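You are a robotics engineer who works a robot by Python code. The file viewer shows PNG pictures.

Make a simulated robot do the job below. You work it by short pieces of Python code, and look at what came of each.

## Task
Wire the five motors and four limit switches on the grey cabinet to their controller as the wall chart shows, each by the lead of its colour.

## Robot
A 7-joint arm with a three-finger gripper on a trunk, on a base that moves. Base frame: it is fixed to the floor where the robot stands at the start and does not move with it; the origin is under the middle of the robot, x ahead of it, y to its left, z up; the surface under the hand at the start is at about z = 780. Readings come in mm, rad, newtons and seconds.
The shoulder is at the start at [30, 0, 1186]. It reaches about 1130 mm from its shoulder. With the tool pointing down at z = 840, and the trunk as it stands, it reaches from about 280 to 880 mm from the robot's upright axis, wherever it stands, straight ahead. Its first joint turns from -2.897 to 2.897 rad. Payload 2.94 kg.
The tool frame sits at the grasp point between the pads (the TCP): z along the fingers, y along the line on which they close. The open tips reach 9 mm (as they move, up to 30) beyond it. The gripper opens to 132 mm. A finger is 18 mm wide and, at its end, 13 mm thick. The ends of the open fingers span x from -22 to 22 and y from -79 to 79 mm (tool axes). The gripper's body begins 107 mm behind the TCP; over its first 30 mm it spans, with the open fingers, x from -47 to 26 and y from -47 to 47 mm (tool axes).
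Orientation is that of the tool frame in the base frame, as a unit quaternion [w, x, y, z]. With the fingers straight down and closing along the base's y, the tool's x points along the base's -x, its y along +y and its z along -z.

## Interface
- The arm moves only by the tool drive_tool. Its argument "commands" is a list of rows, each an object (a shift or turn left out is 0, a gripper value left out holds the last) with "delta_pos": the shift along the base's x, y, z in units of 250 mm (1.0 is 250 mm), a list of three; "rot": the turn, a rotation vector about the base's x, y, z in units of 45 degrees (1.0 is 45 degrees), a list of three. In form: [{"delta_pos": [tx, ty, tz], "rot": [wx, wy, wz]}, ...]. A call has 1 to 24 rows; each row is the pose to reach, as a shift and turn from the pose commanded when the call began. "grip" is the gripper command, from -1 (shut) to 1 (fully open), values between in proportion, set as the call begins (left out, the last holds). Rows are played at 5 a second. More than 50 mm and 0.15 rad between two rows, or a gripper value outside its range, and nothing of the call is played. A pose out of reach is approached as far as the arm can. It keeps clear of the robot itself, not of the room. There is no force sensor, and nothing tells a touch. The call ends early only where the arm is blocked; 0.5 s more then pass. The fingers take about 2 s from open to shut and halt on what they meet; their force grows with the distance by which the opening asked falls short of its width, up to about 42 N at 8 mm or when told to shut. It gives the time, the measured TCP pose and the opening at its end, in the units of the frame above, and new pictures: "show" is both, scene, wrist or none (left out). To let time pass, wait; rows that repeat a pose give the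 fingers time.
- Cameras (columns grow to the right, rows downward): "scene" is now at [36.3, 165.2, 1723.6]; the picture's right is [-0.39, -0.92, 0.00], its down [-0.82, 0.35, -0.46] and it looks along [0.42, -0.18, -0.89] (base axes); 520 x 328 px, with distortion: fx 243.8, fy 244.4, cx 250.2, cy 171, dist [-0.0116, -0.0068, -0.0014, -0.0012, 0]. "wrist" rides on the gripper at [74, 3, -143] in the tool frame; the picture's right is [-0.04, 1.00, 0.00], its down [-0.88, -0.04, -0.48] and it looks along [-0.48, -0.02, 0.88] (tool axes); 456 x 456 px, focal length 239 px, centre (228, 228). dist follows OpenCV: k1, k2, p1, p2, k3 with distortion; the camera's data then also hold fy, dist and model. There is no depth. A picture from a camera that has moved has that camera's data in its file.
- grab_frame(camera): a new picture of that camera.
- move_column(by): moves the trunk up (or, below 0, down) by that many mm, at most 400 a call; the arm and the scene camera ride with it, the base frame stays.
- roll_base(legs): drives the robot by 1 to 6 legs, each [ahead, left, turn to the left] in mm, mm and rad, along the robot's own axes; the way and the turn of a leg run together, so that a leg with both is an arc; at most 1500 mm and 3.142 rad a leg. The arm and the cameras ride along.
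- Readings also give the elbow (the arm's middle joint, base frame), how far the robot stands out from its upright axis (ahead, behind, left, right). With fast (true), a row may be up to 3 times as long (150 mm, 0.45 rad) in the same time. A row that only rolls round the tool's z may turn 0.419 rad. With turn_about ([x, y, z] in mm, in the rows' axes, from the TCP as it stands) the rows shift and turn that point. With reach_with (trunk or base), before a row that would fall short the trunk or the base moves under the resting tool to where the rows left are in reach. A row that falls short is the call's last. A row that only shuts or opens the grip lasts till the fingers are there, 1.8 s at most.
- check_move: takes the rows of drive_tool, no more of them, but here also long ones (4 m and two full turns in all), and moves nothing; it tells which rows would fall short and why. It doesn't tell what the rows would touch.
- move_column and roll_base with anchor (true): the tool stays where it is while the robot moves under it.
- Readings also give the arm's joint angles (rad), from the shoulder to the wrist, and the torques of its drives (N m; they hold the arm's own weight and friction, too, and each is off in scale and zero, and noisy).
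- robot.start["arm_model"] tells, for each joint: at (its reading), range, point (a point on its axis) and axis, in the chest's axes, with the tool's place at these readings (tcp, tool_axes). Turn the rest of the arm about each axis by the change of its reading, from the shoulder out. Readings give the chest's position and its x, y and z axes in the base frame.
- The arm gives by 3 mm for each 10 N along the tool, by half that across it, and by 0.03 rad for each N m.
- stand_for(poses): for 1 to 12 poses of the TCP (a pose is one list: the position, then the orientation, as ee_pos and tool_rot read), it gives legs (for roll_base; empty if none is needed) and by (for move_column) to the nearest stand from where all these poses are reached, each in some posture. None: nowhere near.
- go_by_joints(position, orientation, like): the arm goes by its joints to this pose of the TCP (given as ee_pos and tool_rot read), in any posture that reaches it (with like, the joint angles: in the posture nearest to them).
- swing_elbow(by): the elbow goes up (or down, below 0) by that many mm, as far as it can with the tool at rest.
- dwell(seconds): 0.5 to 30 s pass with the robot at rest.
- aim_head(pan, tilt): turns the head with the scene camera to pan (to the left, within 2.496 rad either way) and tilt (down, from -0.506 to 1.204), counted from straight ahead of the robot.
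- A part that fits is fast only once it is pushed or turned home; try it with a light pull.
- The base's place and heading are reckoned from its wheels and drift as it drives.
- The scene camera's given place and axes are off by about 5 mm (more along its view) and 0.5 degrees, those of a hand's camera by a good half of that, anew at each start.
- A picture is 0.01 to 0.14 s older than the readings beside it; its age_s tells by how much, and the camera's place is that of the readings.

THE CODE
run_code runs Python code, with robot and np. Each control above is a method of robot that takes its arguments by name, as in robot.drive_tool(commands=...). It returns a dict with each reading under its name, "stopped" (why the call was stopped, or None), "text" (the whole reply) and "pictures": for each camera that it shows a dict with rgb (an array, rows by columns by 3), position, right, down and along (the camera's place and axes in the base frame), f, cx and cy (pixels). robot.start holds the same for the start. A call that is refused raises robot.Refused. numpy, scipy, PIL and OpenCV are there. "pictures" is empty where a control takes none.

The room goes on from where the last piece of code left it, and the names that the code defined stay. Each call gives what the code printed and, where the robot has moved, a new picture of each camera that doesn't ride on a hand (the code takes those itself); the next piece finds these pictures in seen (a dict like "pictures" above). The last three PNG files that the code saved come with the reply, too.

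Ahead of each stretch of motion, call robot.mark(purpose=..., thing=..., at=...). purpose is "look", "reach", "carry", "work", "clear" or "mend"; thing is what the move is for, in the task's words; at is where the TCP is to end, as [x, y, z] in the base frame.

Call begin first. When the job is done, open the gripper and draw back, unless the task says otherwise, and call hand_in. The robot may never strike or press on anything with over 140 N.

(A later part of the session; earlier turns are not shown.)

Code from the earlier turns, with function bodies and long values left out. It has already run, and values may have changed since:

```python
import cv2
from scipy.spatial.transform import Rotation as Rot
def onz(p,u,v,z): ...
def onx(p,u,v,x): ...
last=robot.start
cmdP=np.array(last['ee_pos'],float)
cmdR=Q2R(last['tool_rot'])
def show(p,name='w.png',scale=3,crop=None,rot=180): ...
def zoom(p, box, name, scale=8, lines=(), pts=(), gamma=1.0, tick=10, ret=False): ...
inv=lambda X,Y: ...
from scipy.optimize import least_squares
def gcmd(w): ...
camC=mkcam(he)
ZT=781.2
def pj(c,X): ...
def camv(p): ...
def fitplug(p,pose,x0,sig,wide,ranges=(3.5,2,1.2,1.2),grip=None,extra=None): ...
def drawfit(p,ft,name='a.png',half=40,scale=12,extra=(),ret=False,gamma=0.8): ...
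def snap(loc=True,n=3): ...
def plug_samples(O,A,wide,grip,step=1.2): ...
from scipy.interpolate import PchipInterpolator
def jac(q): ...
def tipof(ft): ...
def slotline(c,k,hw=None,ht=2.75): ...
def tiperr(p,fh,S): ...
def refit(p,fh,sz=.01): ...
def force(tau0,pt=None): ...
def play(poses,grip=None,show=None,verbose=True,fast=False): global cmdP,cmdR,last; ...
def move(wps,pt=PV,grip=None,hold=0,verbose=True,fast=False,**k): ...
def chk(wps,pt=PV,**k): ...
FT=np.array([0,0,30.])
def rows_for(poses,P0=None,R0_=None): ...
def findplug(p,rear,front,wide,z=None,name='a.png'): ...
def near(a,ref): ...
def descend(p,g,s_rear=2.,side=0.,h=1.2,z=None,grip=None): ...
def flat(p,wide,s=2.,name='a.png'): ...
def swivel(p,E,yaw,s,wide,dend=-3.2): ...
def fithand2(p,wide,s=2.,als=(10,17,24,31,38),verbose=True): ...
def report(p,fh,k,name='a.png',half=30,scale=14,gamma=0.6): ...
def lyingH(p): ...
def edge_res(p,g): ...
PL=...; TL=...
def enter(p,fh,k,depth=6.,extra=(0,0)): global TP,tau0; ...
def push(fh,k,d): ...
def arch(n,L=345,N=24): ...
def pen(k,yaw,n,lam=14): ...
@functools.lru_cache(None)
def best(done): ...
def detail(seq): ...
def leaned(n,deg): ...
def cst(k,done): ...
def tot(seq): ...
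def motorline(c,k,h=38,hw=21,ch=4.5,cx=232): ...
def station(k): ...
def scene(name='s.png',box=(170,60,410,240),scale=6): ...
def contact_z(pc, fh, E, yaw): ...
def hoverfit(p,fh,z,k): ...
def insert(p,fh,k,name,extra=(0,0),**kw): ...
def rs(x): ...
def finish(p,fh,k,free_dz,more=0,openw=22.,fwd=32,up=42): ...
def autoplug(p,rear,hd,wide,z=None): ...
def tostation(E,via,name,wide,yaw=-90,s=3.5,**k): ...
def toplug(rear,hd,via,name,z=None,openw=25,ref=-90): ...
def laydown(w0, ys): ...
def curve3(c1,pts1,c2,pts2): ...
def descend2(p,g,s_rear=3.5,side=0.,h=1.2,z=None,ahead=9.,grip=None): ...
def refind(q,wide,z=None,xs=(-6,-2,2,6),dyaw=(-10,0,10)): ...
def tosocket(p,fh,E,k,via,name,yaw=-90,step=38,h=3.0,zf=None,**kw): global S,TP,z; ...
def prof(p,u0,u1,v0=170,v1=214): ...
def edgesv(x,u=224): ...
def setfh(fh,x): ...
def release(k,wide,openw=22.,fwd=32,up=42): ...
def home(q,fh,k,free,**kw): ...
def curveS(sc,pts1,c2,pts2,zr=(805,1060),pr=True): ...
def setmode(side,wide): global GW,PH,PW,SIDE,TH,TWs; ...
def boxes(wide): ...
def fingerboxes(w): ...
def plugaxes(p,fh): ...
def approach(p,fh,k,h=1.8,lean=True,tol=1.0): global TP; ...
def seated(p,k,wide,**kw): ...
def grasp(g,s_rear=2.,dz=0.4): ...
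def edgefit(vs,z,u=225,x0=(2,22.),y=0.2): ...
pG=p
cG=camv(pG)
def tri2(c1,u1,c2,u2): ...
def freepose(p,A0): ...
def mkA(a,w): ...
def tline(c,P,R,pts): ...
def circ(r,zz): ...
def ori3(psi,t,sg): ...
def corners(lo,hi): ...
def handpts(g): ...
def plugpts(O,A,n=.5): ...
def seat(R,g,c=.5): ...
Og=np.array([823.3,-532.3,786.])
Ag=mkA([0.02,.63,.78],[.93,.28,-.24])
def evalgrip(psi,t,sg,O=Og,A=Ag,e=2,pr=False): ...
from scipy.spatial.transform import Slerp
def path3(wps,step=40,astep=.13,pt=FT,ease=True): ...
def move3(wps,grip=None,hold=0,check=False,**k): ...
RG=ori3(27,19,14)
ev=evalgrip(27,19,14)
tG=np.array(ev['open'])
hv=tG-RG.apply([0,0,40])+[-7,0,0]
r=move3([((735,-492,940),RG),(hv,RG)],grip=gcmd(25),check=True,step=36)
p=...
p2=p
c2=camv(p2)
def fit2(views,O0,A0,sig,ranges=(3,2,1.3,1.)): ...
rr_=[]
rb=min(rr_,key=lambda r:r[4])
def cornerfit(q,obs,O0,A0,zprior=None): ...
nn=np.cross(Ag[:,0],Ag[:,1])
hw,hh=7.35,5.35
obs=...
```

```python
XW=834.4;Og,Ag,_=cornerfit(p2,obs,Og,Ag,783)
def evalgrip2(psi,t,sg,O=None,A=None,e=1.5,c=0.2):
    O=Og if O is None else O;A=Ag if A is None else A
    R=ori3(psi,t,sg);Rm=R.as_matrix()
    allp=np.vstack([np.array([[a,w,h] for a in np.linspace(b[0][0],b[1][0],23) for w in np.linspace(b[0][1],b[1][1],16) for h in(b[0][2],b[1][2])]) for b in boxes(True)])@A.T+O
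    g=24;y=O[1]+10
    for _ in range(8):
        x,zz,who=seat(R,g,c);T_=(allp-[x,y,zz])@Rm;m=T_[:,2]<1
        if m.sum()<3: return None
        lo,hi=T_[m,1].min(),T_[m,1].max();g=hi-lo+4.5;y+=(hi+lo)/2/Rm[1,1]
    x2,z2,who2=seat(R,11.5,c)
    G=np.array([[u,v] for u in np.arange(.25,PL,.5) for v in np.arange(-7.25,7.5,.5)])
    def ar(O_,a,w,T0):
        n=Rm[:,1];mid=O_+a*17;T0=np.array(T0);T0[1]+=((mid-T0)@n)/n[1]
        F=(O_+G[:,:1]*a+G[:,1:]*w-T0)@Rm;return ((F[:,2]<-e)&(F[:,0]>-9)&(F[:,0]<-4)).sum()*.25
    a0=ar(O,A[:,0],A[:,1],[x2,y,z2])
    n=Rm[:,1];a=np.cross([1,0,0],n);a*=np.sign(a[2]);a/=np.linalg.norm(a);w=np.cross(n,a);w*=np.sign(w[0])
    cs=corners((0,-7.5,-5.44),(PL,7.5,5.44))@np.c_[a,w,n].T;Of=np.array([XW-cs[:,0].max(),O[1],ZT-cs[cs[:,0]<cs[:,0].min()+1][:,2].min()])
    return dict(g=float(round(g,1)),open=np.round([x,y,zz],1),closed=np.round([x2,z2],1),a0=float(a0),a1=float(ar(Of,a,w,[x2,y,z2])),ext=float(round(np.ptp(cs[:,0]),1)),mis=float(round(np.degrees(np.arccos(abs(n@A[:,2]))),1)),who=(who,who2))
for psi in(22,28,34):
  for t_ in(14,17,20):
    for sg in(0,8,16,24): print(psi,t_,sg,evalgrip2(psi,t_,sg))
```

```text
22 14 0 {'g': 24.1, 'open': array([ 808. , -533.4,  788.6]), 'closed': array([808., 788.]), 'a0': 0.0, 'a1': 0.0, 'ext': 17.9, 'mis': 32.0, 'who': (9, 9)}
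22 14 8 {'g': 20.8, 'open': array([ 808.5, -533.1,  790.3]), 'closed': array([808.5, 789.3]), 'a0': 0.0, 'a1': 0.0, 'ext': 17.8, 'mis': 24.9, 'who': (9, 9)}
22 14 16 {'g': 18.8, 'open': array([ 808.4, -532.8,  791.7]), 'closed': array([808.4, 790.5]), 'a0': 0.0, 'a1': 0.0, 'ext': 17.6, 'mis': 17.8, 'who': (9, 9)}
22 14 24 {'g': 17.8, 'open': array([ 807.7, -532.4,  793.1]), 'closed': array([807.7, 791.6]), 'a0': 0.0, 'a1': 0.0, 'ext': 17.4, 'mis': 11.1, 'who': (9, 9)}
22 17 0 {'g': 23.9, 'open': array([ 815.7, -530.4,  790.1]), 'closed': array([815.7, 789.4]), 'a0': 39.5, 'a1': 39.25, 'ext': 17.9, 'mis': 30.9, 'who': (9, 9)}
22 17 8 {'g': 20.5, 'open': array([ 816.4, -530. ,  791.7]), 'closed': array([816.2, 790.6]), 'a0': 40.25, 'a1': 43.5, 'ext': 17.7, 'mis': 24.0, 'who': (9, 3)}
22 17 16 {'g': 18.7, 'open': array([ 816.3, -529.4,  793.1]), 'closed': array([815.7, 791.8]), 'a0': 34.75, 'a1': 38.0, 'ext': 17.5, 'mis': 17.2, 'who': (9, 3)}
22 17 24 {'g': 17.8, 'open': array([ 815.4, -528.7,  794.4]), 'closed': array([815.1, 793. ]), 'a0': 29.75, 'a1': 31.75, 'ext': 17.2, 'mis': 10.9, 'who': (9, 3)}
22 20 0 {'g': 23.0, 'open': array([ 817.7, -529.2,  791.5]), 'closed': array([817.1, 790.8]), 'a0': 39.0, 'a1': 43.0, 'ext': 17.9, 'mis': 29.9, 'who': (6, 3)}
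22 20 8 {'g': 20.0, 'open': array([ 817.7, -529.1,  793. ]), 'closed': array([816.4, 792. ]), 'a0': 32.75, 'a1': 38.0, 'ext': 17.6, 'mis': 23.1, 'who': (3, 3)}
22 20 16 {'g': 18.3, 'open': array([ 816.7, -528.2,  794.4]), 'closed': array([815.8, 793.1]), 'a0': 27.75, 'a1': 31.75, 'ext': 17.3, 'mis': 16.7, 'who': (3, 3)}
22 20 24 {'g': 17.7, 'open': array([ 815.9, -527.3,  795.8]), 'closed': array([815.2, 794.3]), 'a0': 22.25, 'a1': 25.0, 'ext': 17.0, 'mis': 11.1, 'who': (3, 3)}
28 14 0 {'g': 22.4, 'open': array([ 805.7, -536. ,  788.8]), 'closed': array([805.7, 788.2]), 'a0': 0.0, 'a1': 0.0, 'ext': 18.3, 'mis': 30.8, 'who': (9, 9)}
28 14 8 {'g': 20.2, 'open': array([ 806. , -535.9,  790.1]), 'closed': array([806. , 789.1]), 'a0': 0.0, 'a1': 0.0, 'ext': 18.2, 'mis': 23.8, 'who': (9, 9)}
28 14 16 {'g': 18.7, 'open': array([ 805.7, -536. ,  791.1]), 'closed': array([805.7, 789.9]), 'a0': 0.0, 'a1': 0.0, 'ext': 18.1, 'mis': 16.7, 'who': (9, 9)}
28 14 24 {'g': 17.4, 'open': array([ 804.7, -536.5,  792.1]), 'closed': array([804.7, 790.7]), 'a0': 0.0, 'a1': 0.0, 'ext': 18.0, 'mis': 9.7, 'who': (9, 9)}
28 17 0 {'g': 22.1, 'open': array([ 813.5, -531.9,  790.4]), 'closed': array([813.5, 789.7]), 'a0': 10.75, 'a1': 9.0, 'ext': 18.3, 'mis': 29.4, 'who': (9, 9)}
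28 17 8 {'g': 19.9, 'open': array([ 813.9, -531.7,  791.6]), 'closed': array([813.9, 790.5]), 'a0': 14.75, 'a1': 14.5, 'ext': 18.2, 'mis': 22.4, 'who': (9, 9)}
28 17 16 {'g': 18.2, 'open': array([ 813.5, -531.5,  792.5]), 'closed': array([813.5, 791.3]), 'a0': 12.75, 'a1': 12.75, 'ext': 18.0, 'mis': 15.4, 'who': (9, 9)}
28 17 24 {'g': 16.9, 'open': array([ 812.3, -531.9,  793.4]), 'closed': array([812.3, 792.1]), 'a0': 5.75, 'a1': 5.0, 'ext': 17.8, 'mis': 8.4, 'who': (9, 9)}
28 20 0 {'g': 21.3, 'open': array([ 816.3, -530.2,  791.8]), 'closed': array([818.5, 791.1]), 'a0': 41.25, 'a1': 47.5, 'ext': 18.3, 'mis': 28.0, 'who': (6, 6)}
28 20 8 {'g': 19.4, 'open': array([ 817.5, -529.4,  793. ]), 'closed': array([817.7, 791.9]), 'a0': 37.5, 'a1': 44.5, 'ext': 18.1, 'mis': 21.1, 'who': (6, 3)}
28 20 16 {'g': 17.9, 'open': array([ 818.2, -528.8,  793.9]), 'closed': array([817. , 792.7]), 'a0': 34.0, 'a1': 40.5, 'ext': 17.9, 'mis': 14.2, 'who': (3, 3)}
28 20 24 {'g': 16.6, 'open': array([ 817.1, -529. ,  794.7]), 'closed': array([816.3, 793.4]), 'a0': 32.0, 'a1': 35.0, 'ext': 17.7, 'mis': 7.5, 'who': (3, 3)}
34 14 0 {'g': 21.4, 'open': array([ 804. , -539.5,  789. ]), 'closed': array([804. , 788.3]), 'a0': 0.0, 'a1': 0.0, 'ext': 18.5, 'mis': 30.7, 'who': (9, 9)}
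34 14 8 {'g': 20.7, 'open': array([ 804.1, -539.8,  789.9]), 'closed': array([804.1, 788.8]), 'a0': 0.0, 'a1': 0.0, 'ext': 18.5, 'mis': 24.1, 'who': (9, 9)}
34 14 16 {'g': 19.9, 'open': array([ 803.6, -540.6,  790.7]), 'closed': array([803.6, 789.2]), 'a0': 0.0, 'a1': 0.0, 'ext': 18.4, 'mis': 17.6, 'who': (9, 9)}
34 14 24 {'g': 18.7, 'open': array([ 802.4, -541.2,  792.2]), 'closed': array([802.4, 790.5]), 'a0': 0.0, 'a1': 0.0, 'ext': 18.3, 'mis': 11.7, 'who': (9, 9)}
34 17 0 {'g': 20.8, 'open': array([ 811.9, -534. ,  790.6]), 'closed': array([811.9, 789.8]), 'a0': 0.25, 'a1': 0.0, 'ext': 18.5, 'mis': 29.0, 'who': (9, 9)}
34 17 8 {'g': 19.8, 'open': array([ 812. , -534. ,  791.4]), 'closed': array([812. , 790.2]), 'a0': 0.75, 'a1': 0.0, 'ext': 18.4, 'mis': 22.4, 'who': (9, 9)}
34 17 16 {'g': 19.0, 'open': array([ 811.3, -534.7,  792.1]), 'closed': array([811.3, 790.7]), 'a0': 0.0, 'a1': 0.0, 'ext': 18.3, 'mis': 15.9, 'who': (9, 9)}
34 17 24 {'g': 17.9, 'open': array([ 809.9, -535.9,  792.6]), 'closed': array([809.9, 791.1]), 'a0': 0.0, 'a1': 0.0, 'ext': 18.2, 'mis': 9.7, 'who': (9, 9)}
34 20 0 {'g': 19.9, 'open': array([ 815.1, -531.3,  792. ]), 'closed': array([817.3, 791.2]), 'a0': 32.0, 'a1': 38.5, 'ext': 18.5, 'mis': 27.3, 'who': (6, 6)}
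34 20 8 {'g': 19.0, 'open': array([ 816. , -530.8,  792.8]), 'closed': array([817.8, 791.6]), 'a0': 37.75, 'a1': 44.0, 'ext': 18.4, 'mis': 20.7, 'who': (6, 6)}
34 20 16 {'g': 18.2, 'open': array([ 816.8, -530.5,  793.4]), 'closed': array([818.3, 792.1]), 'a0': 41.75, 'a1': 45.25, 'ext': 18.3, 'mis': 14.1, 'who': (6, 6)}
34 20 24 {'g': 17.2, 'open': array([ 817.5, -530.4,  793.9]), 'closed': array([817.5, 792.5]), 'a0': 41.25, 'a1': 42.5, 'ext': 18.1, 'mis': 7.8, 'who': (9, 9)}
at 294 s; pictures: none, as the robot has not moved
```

```python
RG=ori3(32,20.5,26);ev=evalgrip2(32,20.5,26);print(ev)
x_,z_,_=seat(RG,19.5,.2);tG=np.array([x_,ev['open'][1],z_]);print(tG)
off=p['Pv']+p['Rv'].apply(FT)-(p['cmdP']+p['cmdR'].apply(FT));print(off)
hv=tG-RG.apply([0,0,22])+[-2,0,0]-off
r=move3([(hv,RG)],grip=gcmd(19.5),check=True,step=9,astep=.06)
if r: p=snap();show(p);zoom(p,(200,170,260,235),'a.png',16,gamma=.7)
```

```text
{'g': 16.4, 'open': array([ 817.9, -529.4,  794.5]), 'closed': array([817. , 793.2]), 'a0': 36.75, 'a1': 38.5, 'ext': 17.9, 'mis': 5.2, 'who': (3, 3)}
[ 817.99 -529.4   795.29]
[-3.87  0.62  1.51]
every row is in reach
t 296.5 pos [803.1, -508.1, 839.7] err [-0.39 -0.87  2.14] rot [ 0.3   0.01 -0.05] grip 19.4 q [0.518, 1.145, 0.239, 0.841, -0.543, 0.442, -0.55] trunk -261.0
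no board patches; P [ 802.38 -507.13  839.05] vs cmd [-1.11  0.1   1.49]
at 297 s; pictures: scene, w.png, a.png
```

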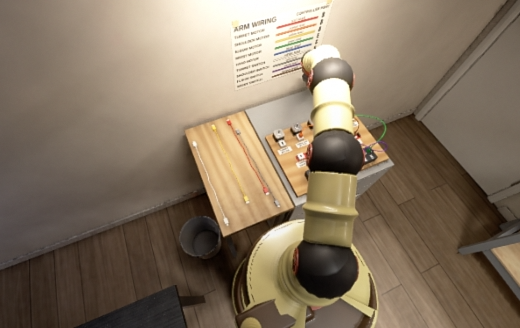

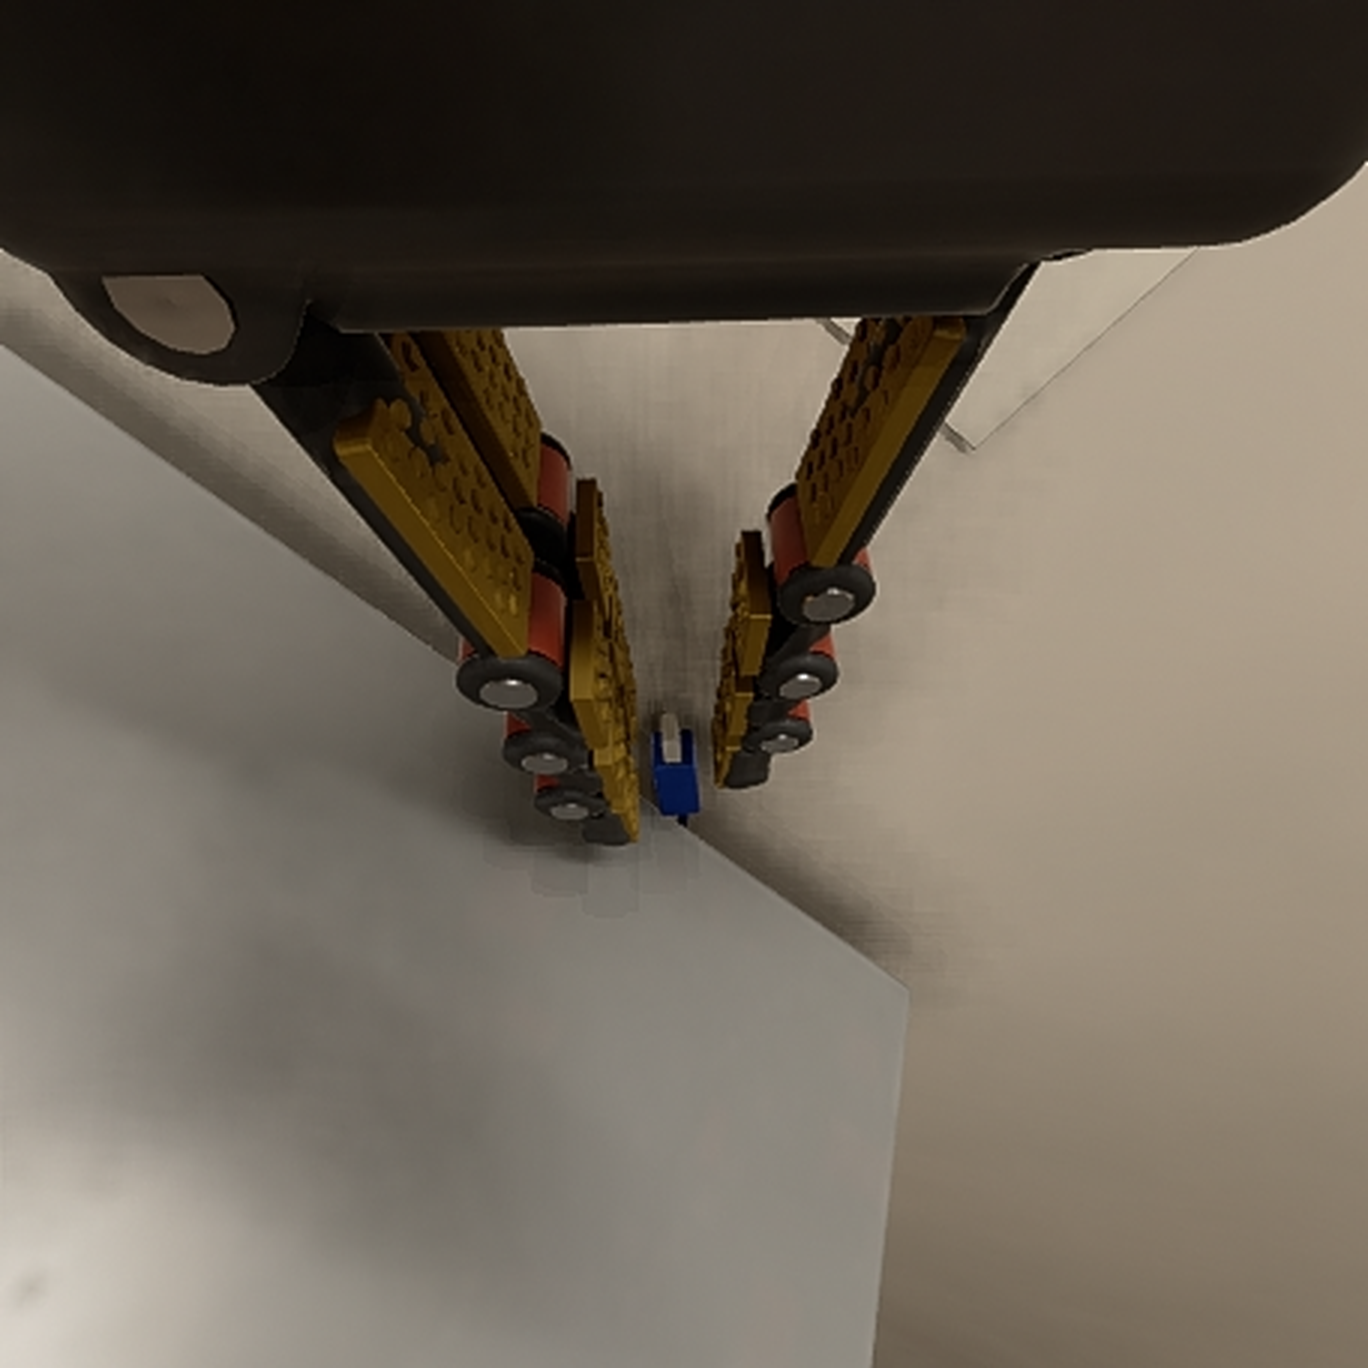

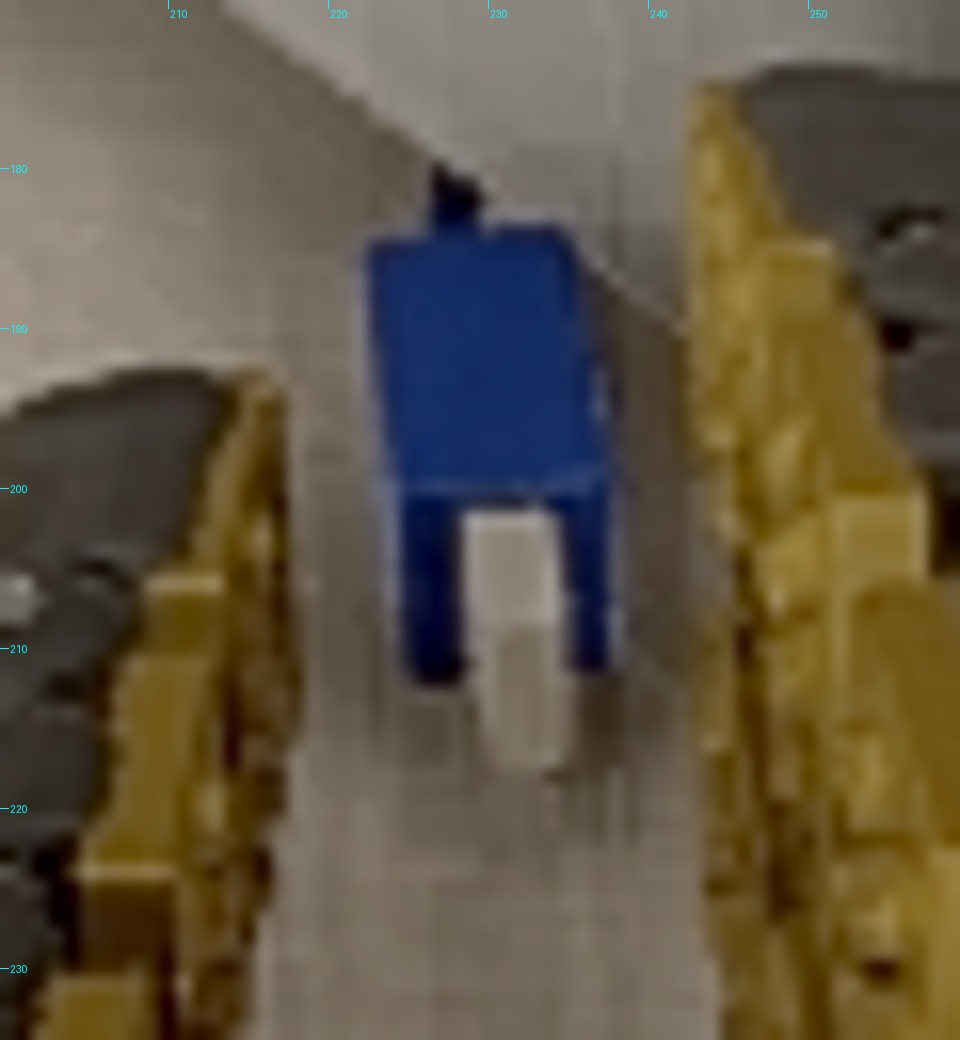

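```python
obs3=[((0,-hw,-hh),(222.3,184.4)),((0,-hw,hh),(234.8,183.4)),((PL,-hw,-hh),(224,200)),((PL,-hw,hh),(237.3,199.2)),((PL,hw,-hh),(224.8,212.3)),((PL,hw,hh),(237.6,211.6)),((PL+TL,6.3,-2.15),(229.7,217.9)),((PL+TL,6.3,2.15),(234.8,217.7)),((PL,-6.3,-2.15),(228.3,201.3)),((PL,-6.3,2.15),(233.9,201.2)),((PL+TL,-6.3,-2.15),(228.8,208.6)),((PL+TL,-6.3,2.15),(234.8,208.3))]
c3=camv(p)
for uv in [(0,342),(200,477),(455,658),(780,895),(909,990)]: print('edge',onz(c3,*inv(*uv),ZT))
print('chart corner',tri2(c3,inv(973,451),cG,inv(851,747)))
for zp in (None,781,783,785):
    O_,A_,f=cornerfit(p,obs3,Og,Ag,zp);cs=corners((0,-7.48,-5.44),(PL,7.48,5.44))@A_.T+O_
    print(zp,O_,'a',A_[:,0],'w',A_[:,1],'cost %.1f'%f.cost,'xmax %.1f'%cs[:,0].max(),'low corner',cs[1])
O3,A3,_=cornerfit(p,obs3,Og,Ag,783)
def intool(q,O,A):
    F=q['Pv']+q['Rv'].apply(FT);Rm=q['Rv'].as_matrix()
    return (np.array([[PL,-7.5,0],[PL,7.5,0],[0,-7.5,0],[PL+TL,0,0]])@A.T+O-F)@Rm
print(intool(p,O3,A3));print('FT',p['Pv']+p['Rv'].apply(FT))
```

```text
edge [ 818.84 -324.19  781.2 ]
edge [ 820.79 -377.95  781.2 ]
edge [ 821.09 -458.1   781.2 ]
edge [ 819.58 -579.73  781.2 ]
edge [ 818.6  -634.86  781.2 ]
chart corner (array([ 833.45, -516.8 ,  910.6 ]), np.float64(2.562227662822709))
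None [ 826.7  -536.27  782.29] a [0.01 0.63 0.77] w [ 0.93  0.27 -0.24] cost 18.1 xmax 835.9 low corner [ 817.76 -534.35  780.88]
781 [ 827.7  -536.67  781.  ] a [0.02 0.63 0.77] w [ 0.93  0.27 -0.24] cost 18.5 xmax 837.0 low corner [ 818.76 -534.73  779.62]
783 [ 826.14 -536.05  783.  ] a [0.01 0.63 0.77] w [ 0.93  0.27 -0.24] cost 18.3 xmax 835.3 low corner [ 817.2  -534.14  781.58]
785 [ 824.59 -535.42  785.  ] a [0.   0.63 0.78] w [ 0.93  0.28 -0.23] cost 20.0 xmax 833.6 low corner [ 815.65 -533.55  783.52]
[[ -3.72   0.42  14.34]
 [-17.64   0.33  19.94]
 [  4.42  -1.11  34.54]
 [-13.54   0.91  10.04]]
FT [ 811.79 -520.15  813.72]
at 297 s; pictures: none, as the robot has not moved
```

```python
F0=cmdP+cmdR.apply(FT)
move3([(F0+RG.apply([0.3,0.3,17.5]),RG)],step=4)
p=snap();tauG=np.array(last['joint torques']);zoom(p,(200,170,260,235),'a.png',16,gamma=.7)
def trackplug(q,O,A,gw):
    g_=fitplug(q,freepose(q,A),list(O)+[0,0,0],np.array([1.5,1.5,.7,.03,.03,.03]),True,grip=gw,ranges=(3,2,1.2,1.))
    O2=g_['x'][:3];A2=Rot.from_rotvec(g_['x'][3:]).as_matrix()@A;drawfit(q,g_,'b.png',half=28,scale=16,gamma=.7)
    print('plug',O2,'rms %.2f'%g_['rms']);print(intool(q,O2,A2));print('FT',q['Pv']+q['Rv'].apply(FT));return O2,A2
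O4,A4=trackplug(p,O3,A3,19.4)
```

```text
t 297.9 pos [807.1, -513.7, 824.1] err [-1.53  1.11  1.45] rot [ 0.44  0.05 -0.07] grip 19.4 q [0.524, 1.201, 0.216, 0.794, -0.522, 0.454, -0.576] trunk -261.0
no board patches; P [ 806.85 -513.77  824.21] vs cmd [-1.77  1.05  1.57]
plug [ 825.33 -534.76  782.72] rms 0.29
[[ -4.05   0.6   -3.06]
 [-17.95   0.8    2.58]
 [  4.11  -1.04  17.13]
 [-13.86   1.28  -7.33]]
FT [ 816.25 -526.75  798.85]
at 298 s; pictures: scene, a.png, b.png
```

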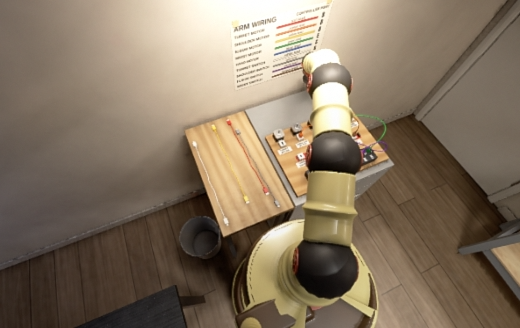

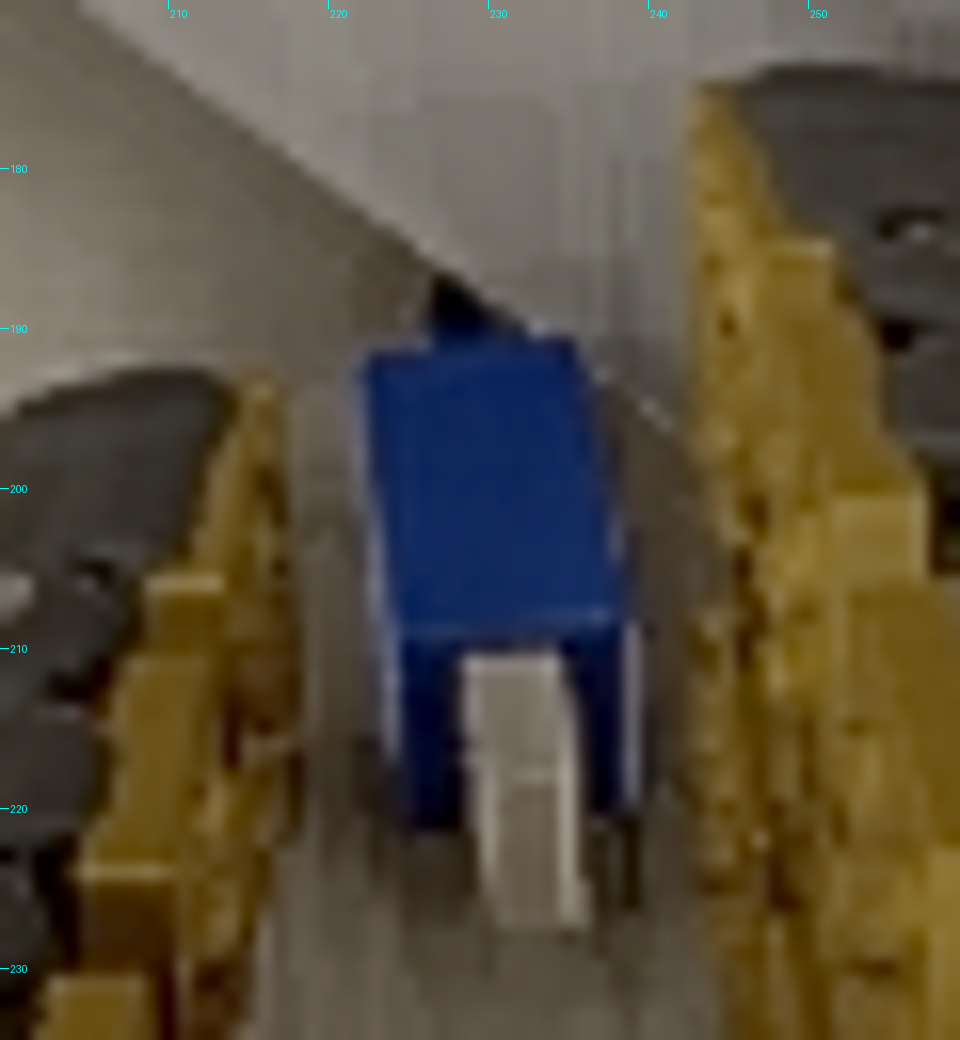

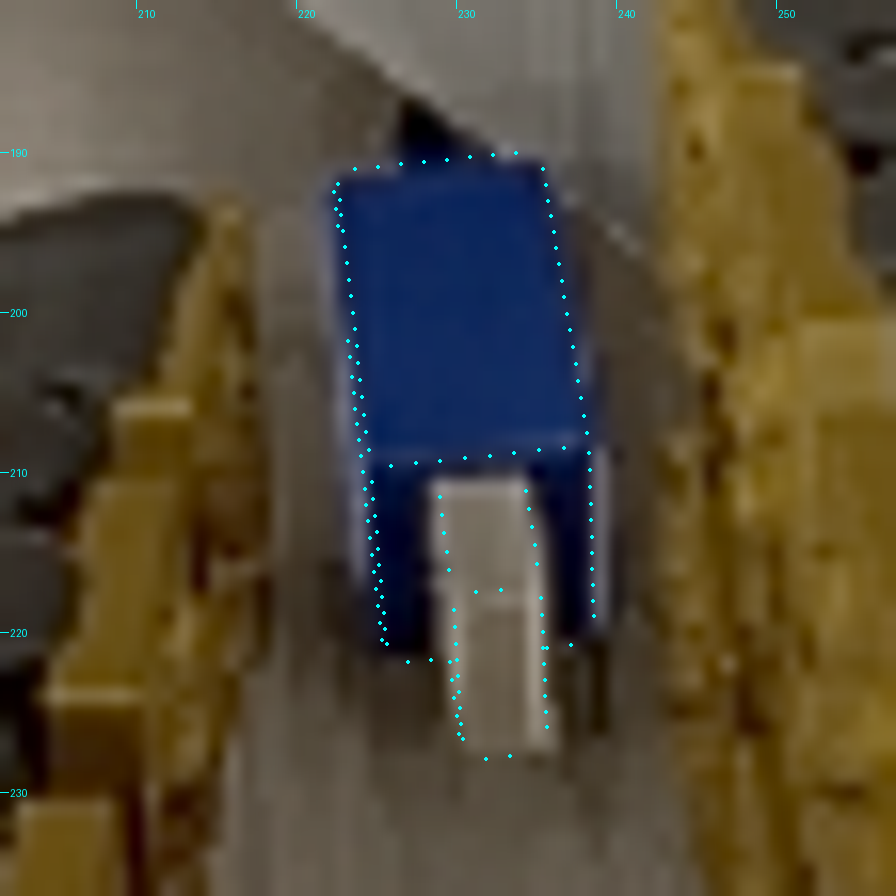

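```python
F0=cmdP+cmdR.apply(FT)
move3([(F0+RG.apply([0.,0.2,6.]),RG)],step=2.2,ease=False)
p=snap();print('F',force(tauG));O4,A4=trackplug(p,O4,A4,19.4)
```

```text
t 298.8 pos [809.6, -517.2, 818.2] err [-0.84  0.09  0.71] rot [ 0.44  0.05 -0.07] grip 19.4 q [0.524, 1.225, 0.206, 0.773, -0.515, 0.459, -0.585] trunk -261.0
no board patches; P [ 809.21 -517.37  818.74] vs cmd [-1.24 -0.08  1.25]
F [ 0.08 -0.59 -0.6 ]
plug [ 825.64 -536.06  783.12] rms 0.35
[[ -4.24   0.34  -9.61]
 [-18.05   0.3   -3.74]
 [  4.28  -1.48  10.42]
 [-14.14   0.95 -13.7 ]]
FT [ 818.61 -530.37  793.39]
at 299 s; pictures: scene, b.png
```

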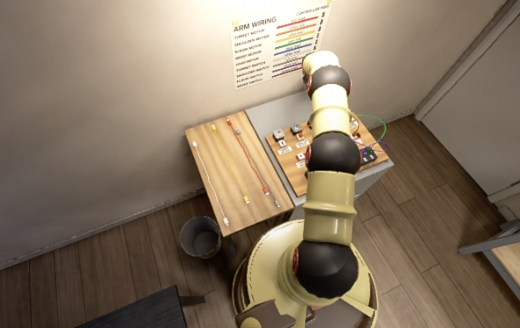

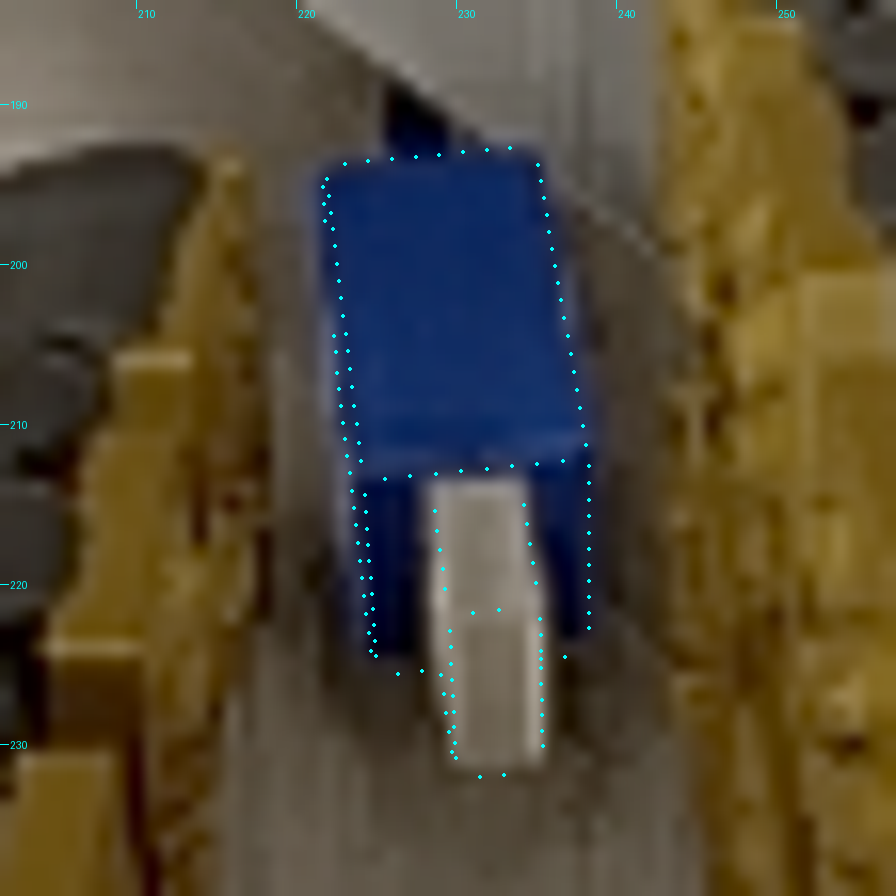

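```python
F0=cmdP+cmdR.apply(FT)
move3([(F0+RG.apply([-.7,-0.1,2.6]),RG)],step=1.5,ease=False)
p=snap();print('F',force(tauG));O4,A4=trackplug(p,O4,A4,19.4)
```

```text
t 299.7 pos [811.2, -518.9, 817.8] err [-0.71 -0.73  2.39] rot [ 0.3   0.01 -0.05] grip 19.4 q [0.525, 1.236, 0.201, 0.764, -0.51, 0.461, -0.592] trunk -261.0
no board patches; P [ 810.1  -518.51  817.84] vs cmd [-1.81 -0.34  2.43]
F [ 0.4  -0.36 -0.55]
plug [ 825.22 -535.9   783.33] rms 0.30
[[ -3.8    1.15 -11.54]
 [-17.61   1.16  -5.68]
 [  4.7   -0.56   8.5 ]
 [-13.69   1.76 -15.64]]
FT [ 819.51 -531.55  792.51]
at 300 s; pictures: scene, b.png
```

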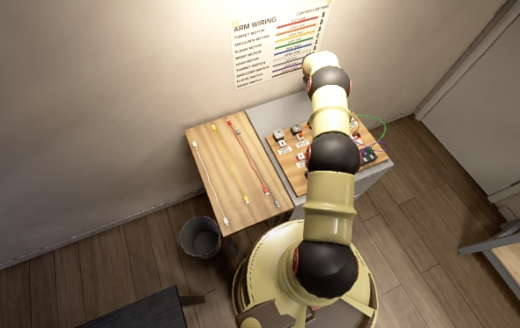

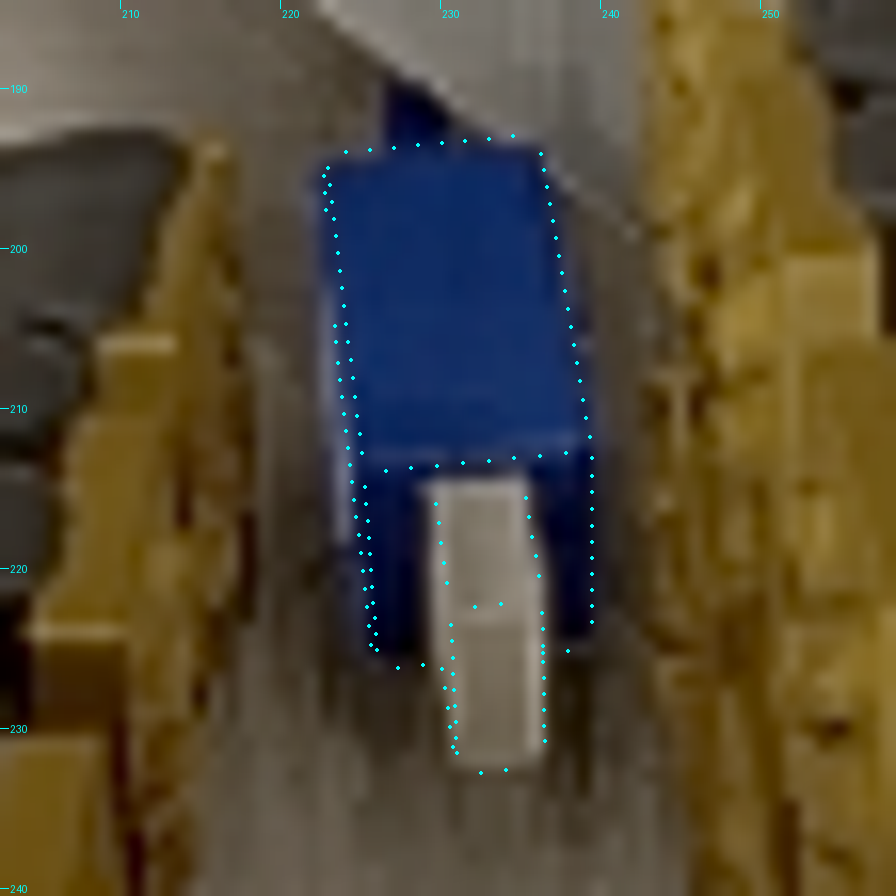

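```python
F0=cmdP+cmdR.apply(FT)
move3([(F0+RG.apply([0,0.6,1.3]),RG)],step=1.5,ease=False)
p=snap();Ff=force(tauG);print('F',Ff);O4,A4=trackplug(p,O4,A4,19.4)
T_=intool(p,O4,A4)
if abs(T_[0,1]*.7+T_[2,1]*.3)<1.1 and T_[0,2]<-10.5:
    move3([(cmdP+cmdR.apply(FT),RG)],grip=gcmd(5.0),hold=5)
    p=snap();print('F',force(tauG));zoom(p,(200,170,260,240),'a.png',15,gamma=.7)
```

```text
t 300.3 pos [810.3, -518.4, 816.6] err [-1.8  -0.11  2.61] rot [ 0.3   0.01 -0.05] grip 19.4 q [0.525, 1.236, 0.201, 0.764, -0.511, 0.461, -0.59] trunk -261.0
no board patches; P [ 810.18 -518.68  816.47] vs cmd [-1.92 -0.4   2.48]
F [ 0.22 -0.87 -1.03]
plug [ 825.01 -536.1   783.46] rms 0.40
[[ -3.75   0.57 -12.87]
 [-17.54   0.53  -6.95]
 [  4.83  -1.25   7.13]
 [-13.66   1.19 -16.93]]
FT [ 819.58 -531.72  791.14]
t 302.2 pos [810.2, -518.3, 816.6] err [-1.9  -0.01  2.61] rot [-0.15 -0.11 -0.07] grip 12.1 q [0.524, 1.229, 0.211, 0.766, -0.536, 0.452, -0.567] trunk -261.0
no board patches; P [ 810.52 -518.04  816.41] vs cmd [-1.58  0.24  2.42]
F [ 0.25 -0.61 -0.62]
at 302 s; pictures: scene, b.png, a.png
```

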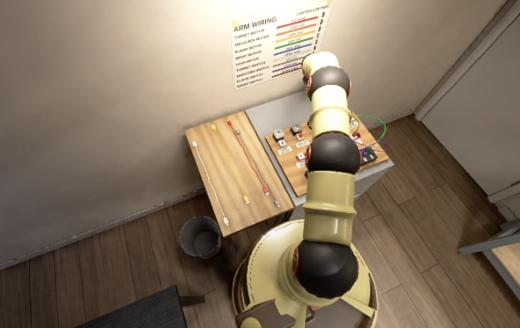

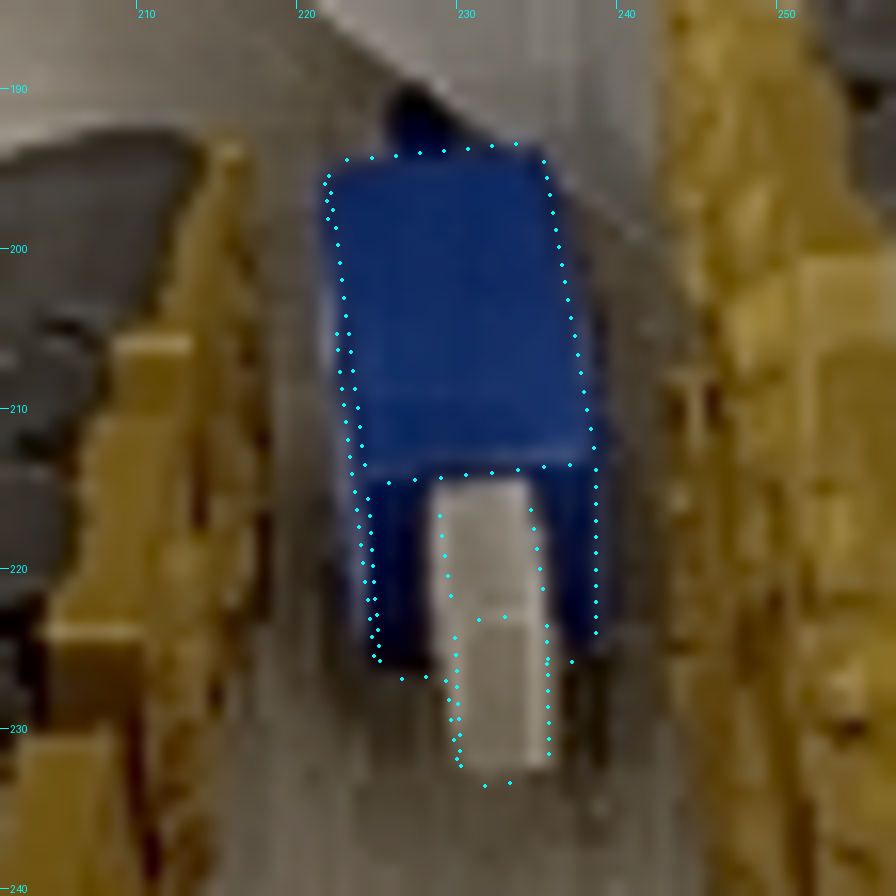

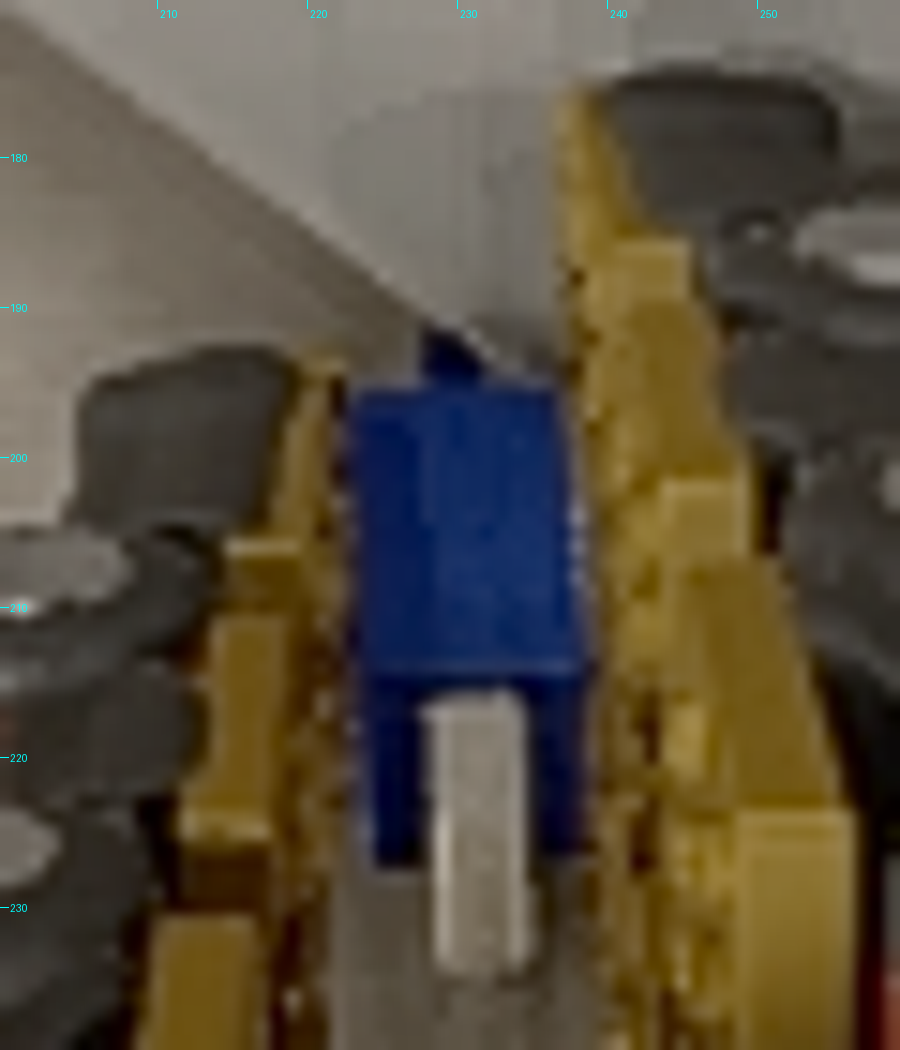

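```python
F0=cmdP+cmdR.apply(FT);RG2=ori3(30,26,26)
robot.mark(purpose='mend',thing='blue lead (drawn out of the gap)',at=[775,-520,865])
move3([(F0+RG.apply([1.5,0,-14]),RG),((790,-532,842),RG2)],step=9,check=True)
p=snap();print('F',force(tauG));show(p)
```

```text
every row is in reach
t 304.5 pos [776.9, -519.3, 868.3] err [-1.28 -0.45  2.07] rot [ 0.41 -0.01  0.09] grip 12.1 q [0.562, 1.011, 0.325, 0.974, -0.63, 0.269, -0.415] trunk -261.0
no board patches; P [ 776.95 -518.88  868.24] vs cmd [-1.23 -0.03  2.  ]
F [-0.71 -0.57  1.53]
at 304 s; pictures: scene, w.png
```

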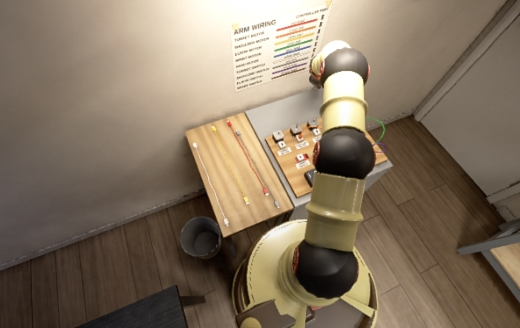

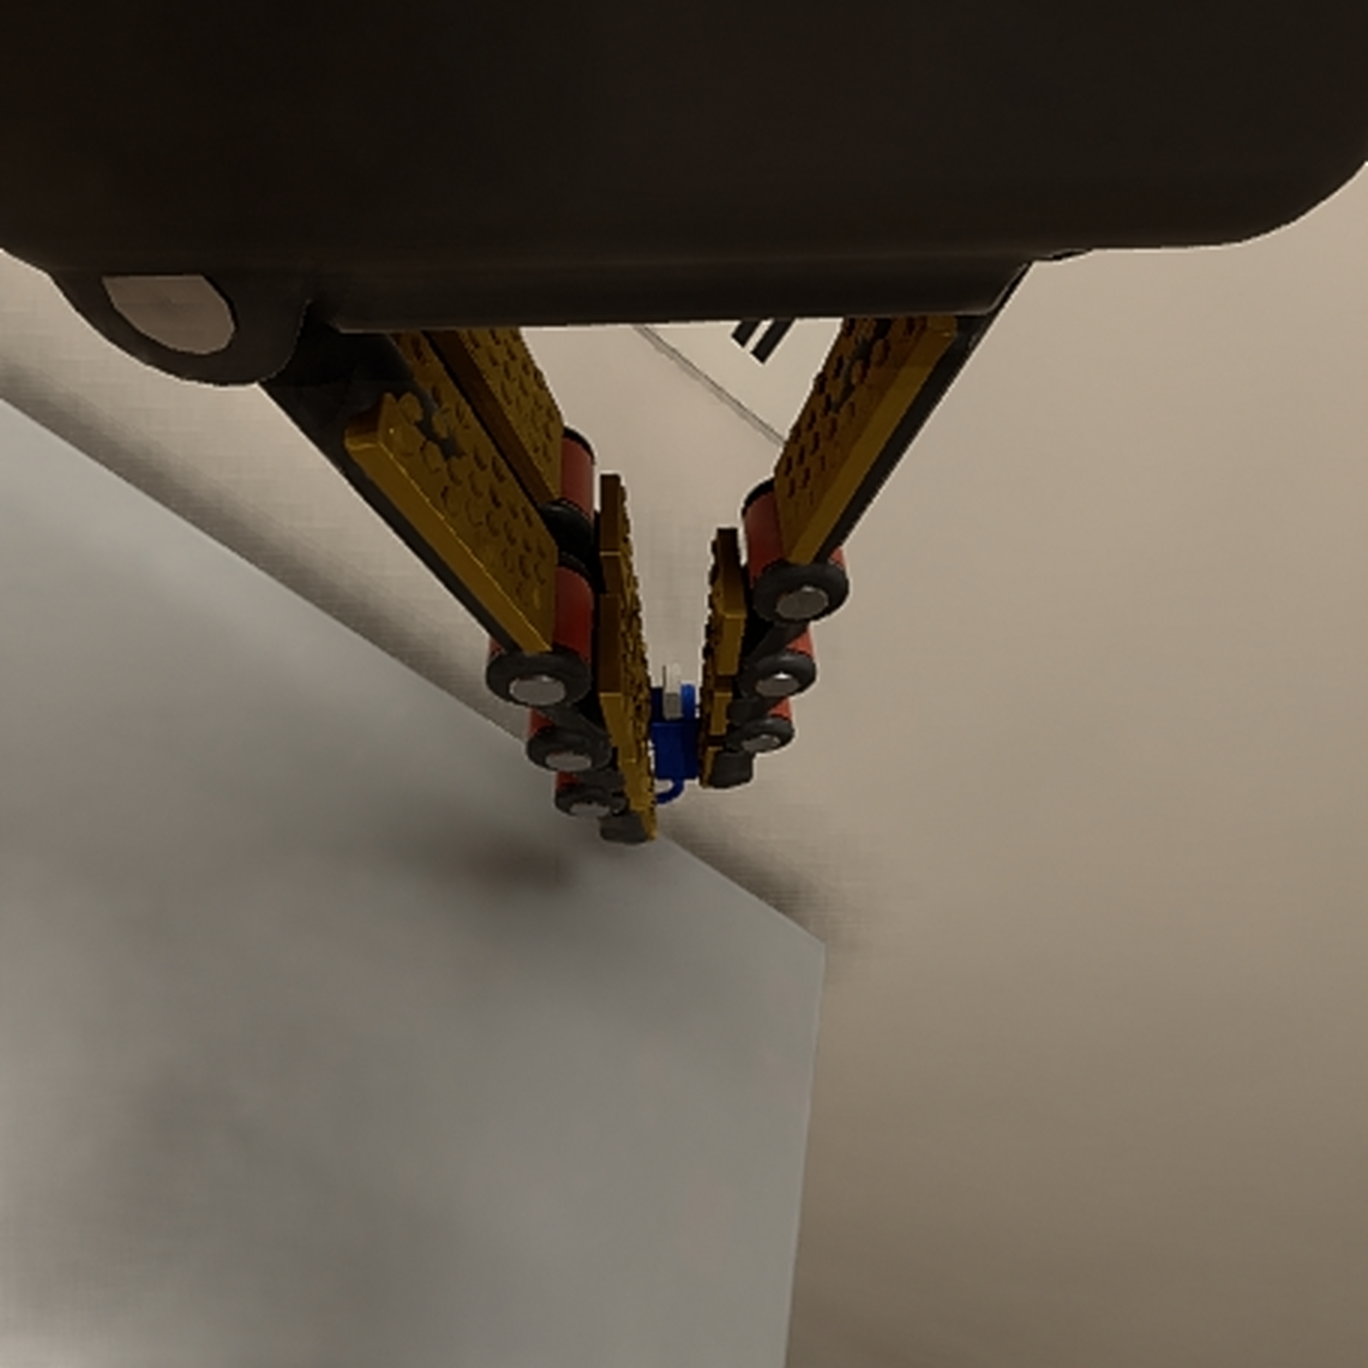

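```python
RG3=ori3(22,32,28);RG4=ori3(10,38,30)
print(robot.check_move(commands=rows_for([(np.array([795,-700,825.])-RG4.apply(FT),RG4)]))['text'])
tau1=np.array(last['joint torques'])
move3([((795,-600,828),RG3)],step=14,check=True)
p=snap();print('F',force(tau1));show(p)
```

```text
every row is in reach
every row is in reach
t 306.4 pos [778.4, -584.8, 853.4] err [-2.56  1.12  2.94] rot [0.09 0.07 0.19] grip 12.1 q [0.639, 1.114, 0.316, 0.85, -0.604, 0.168, -0.321] trunk -271.0
no board patches; P [ 778.22 -586.09  853.29] vs cmd [-2.75 -0.18  2.82]
F [-0.49  0.71 -0.56]
at 308 s; pictures: scene, w.png
```

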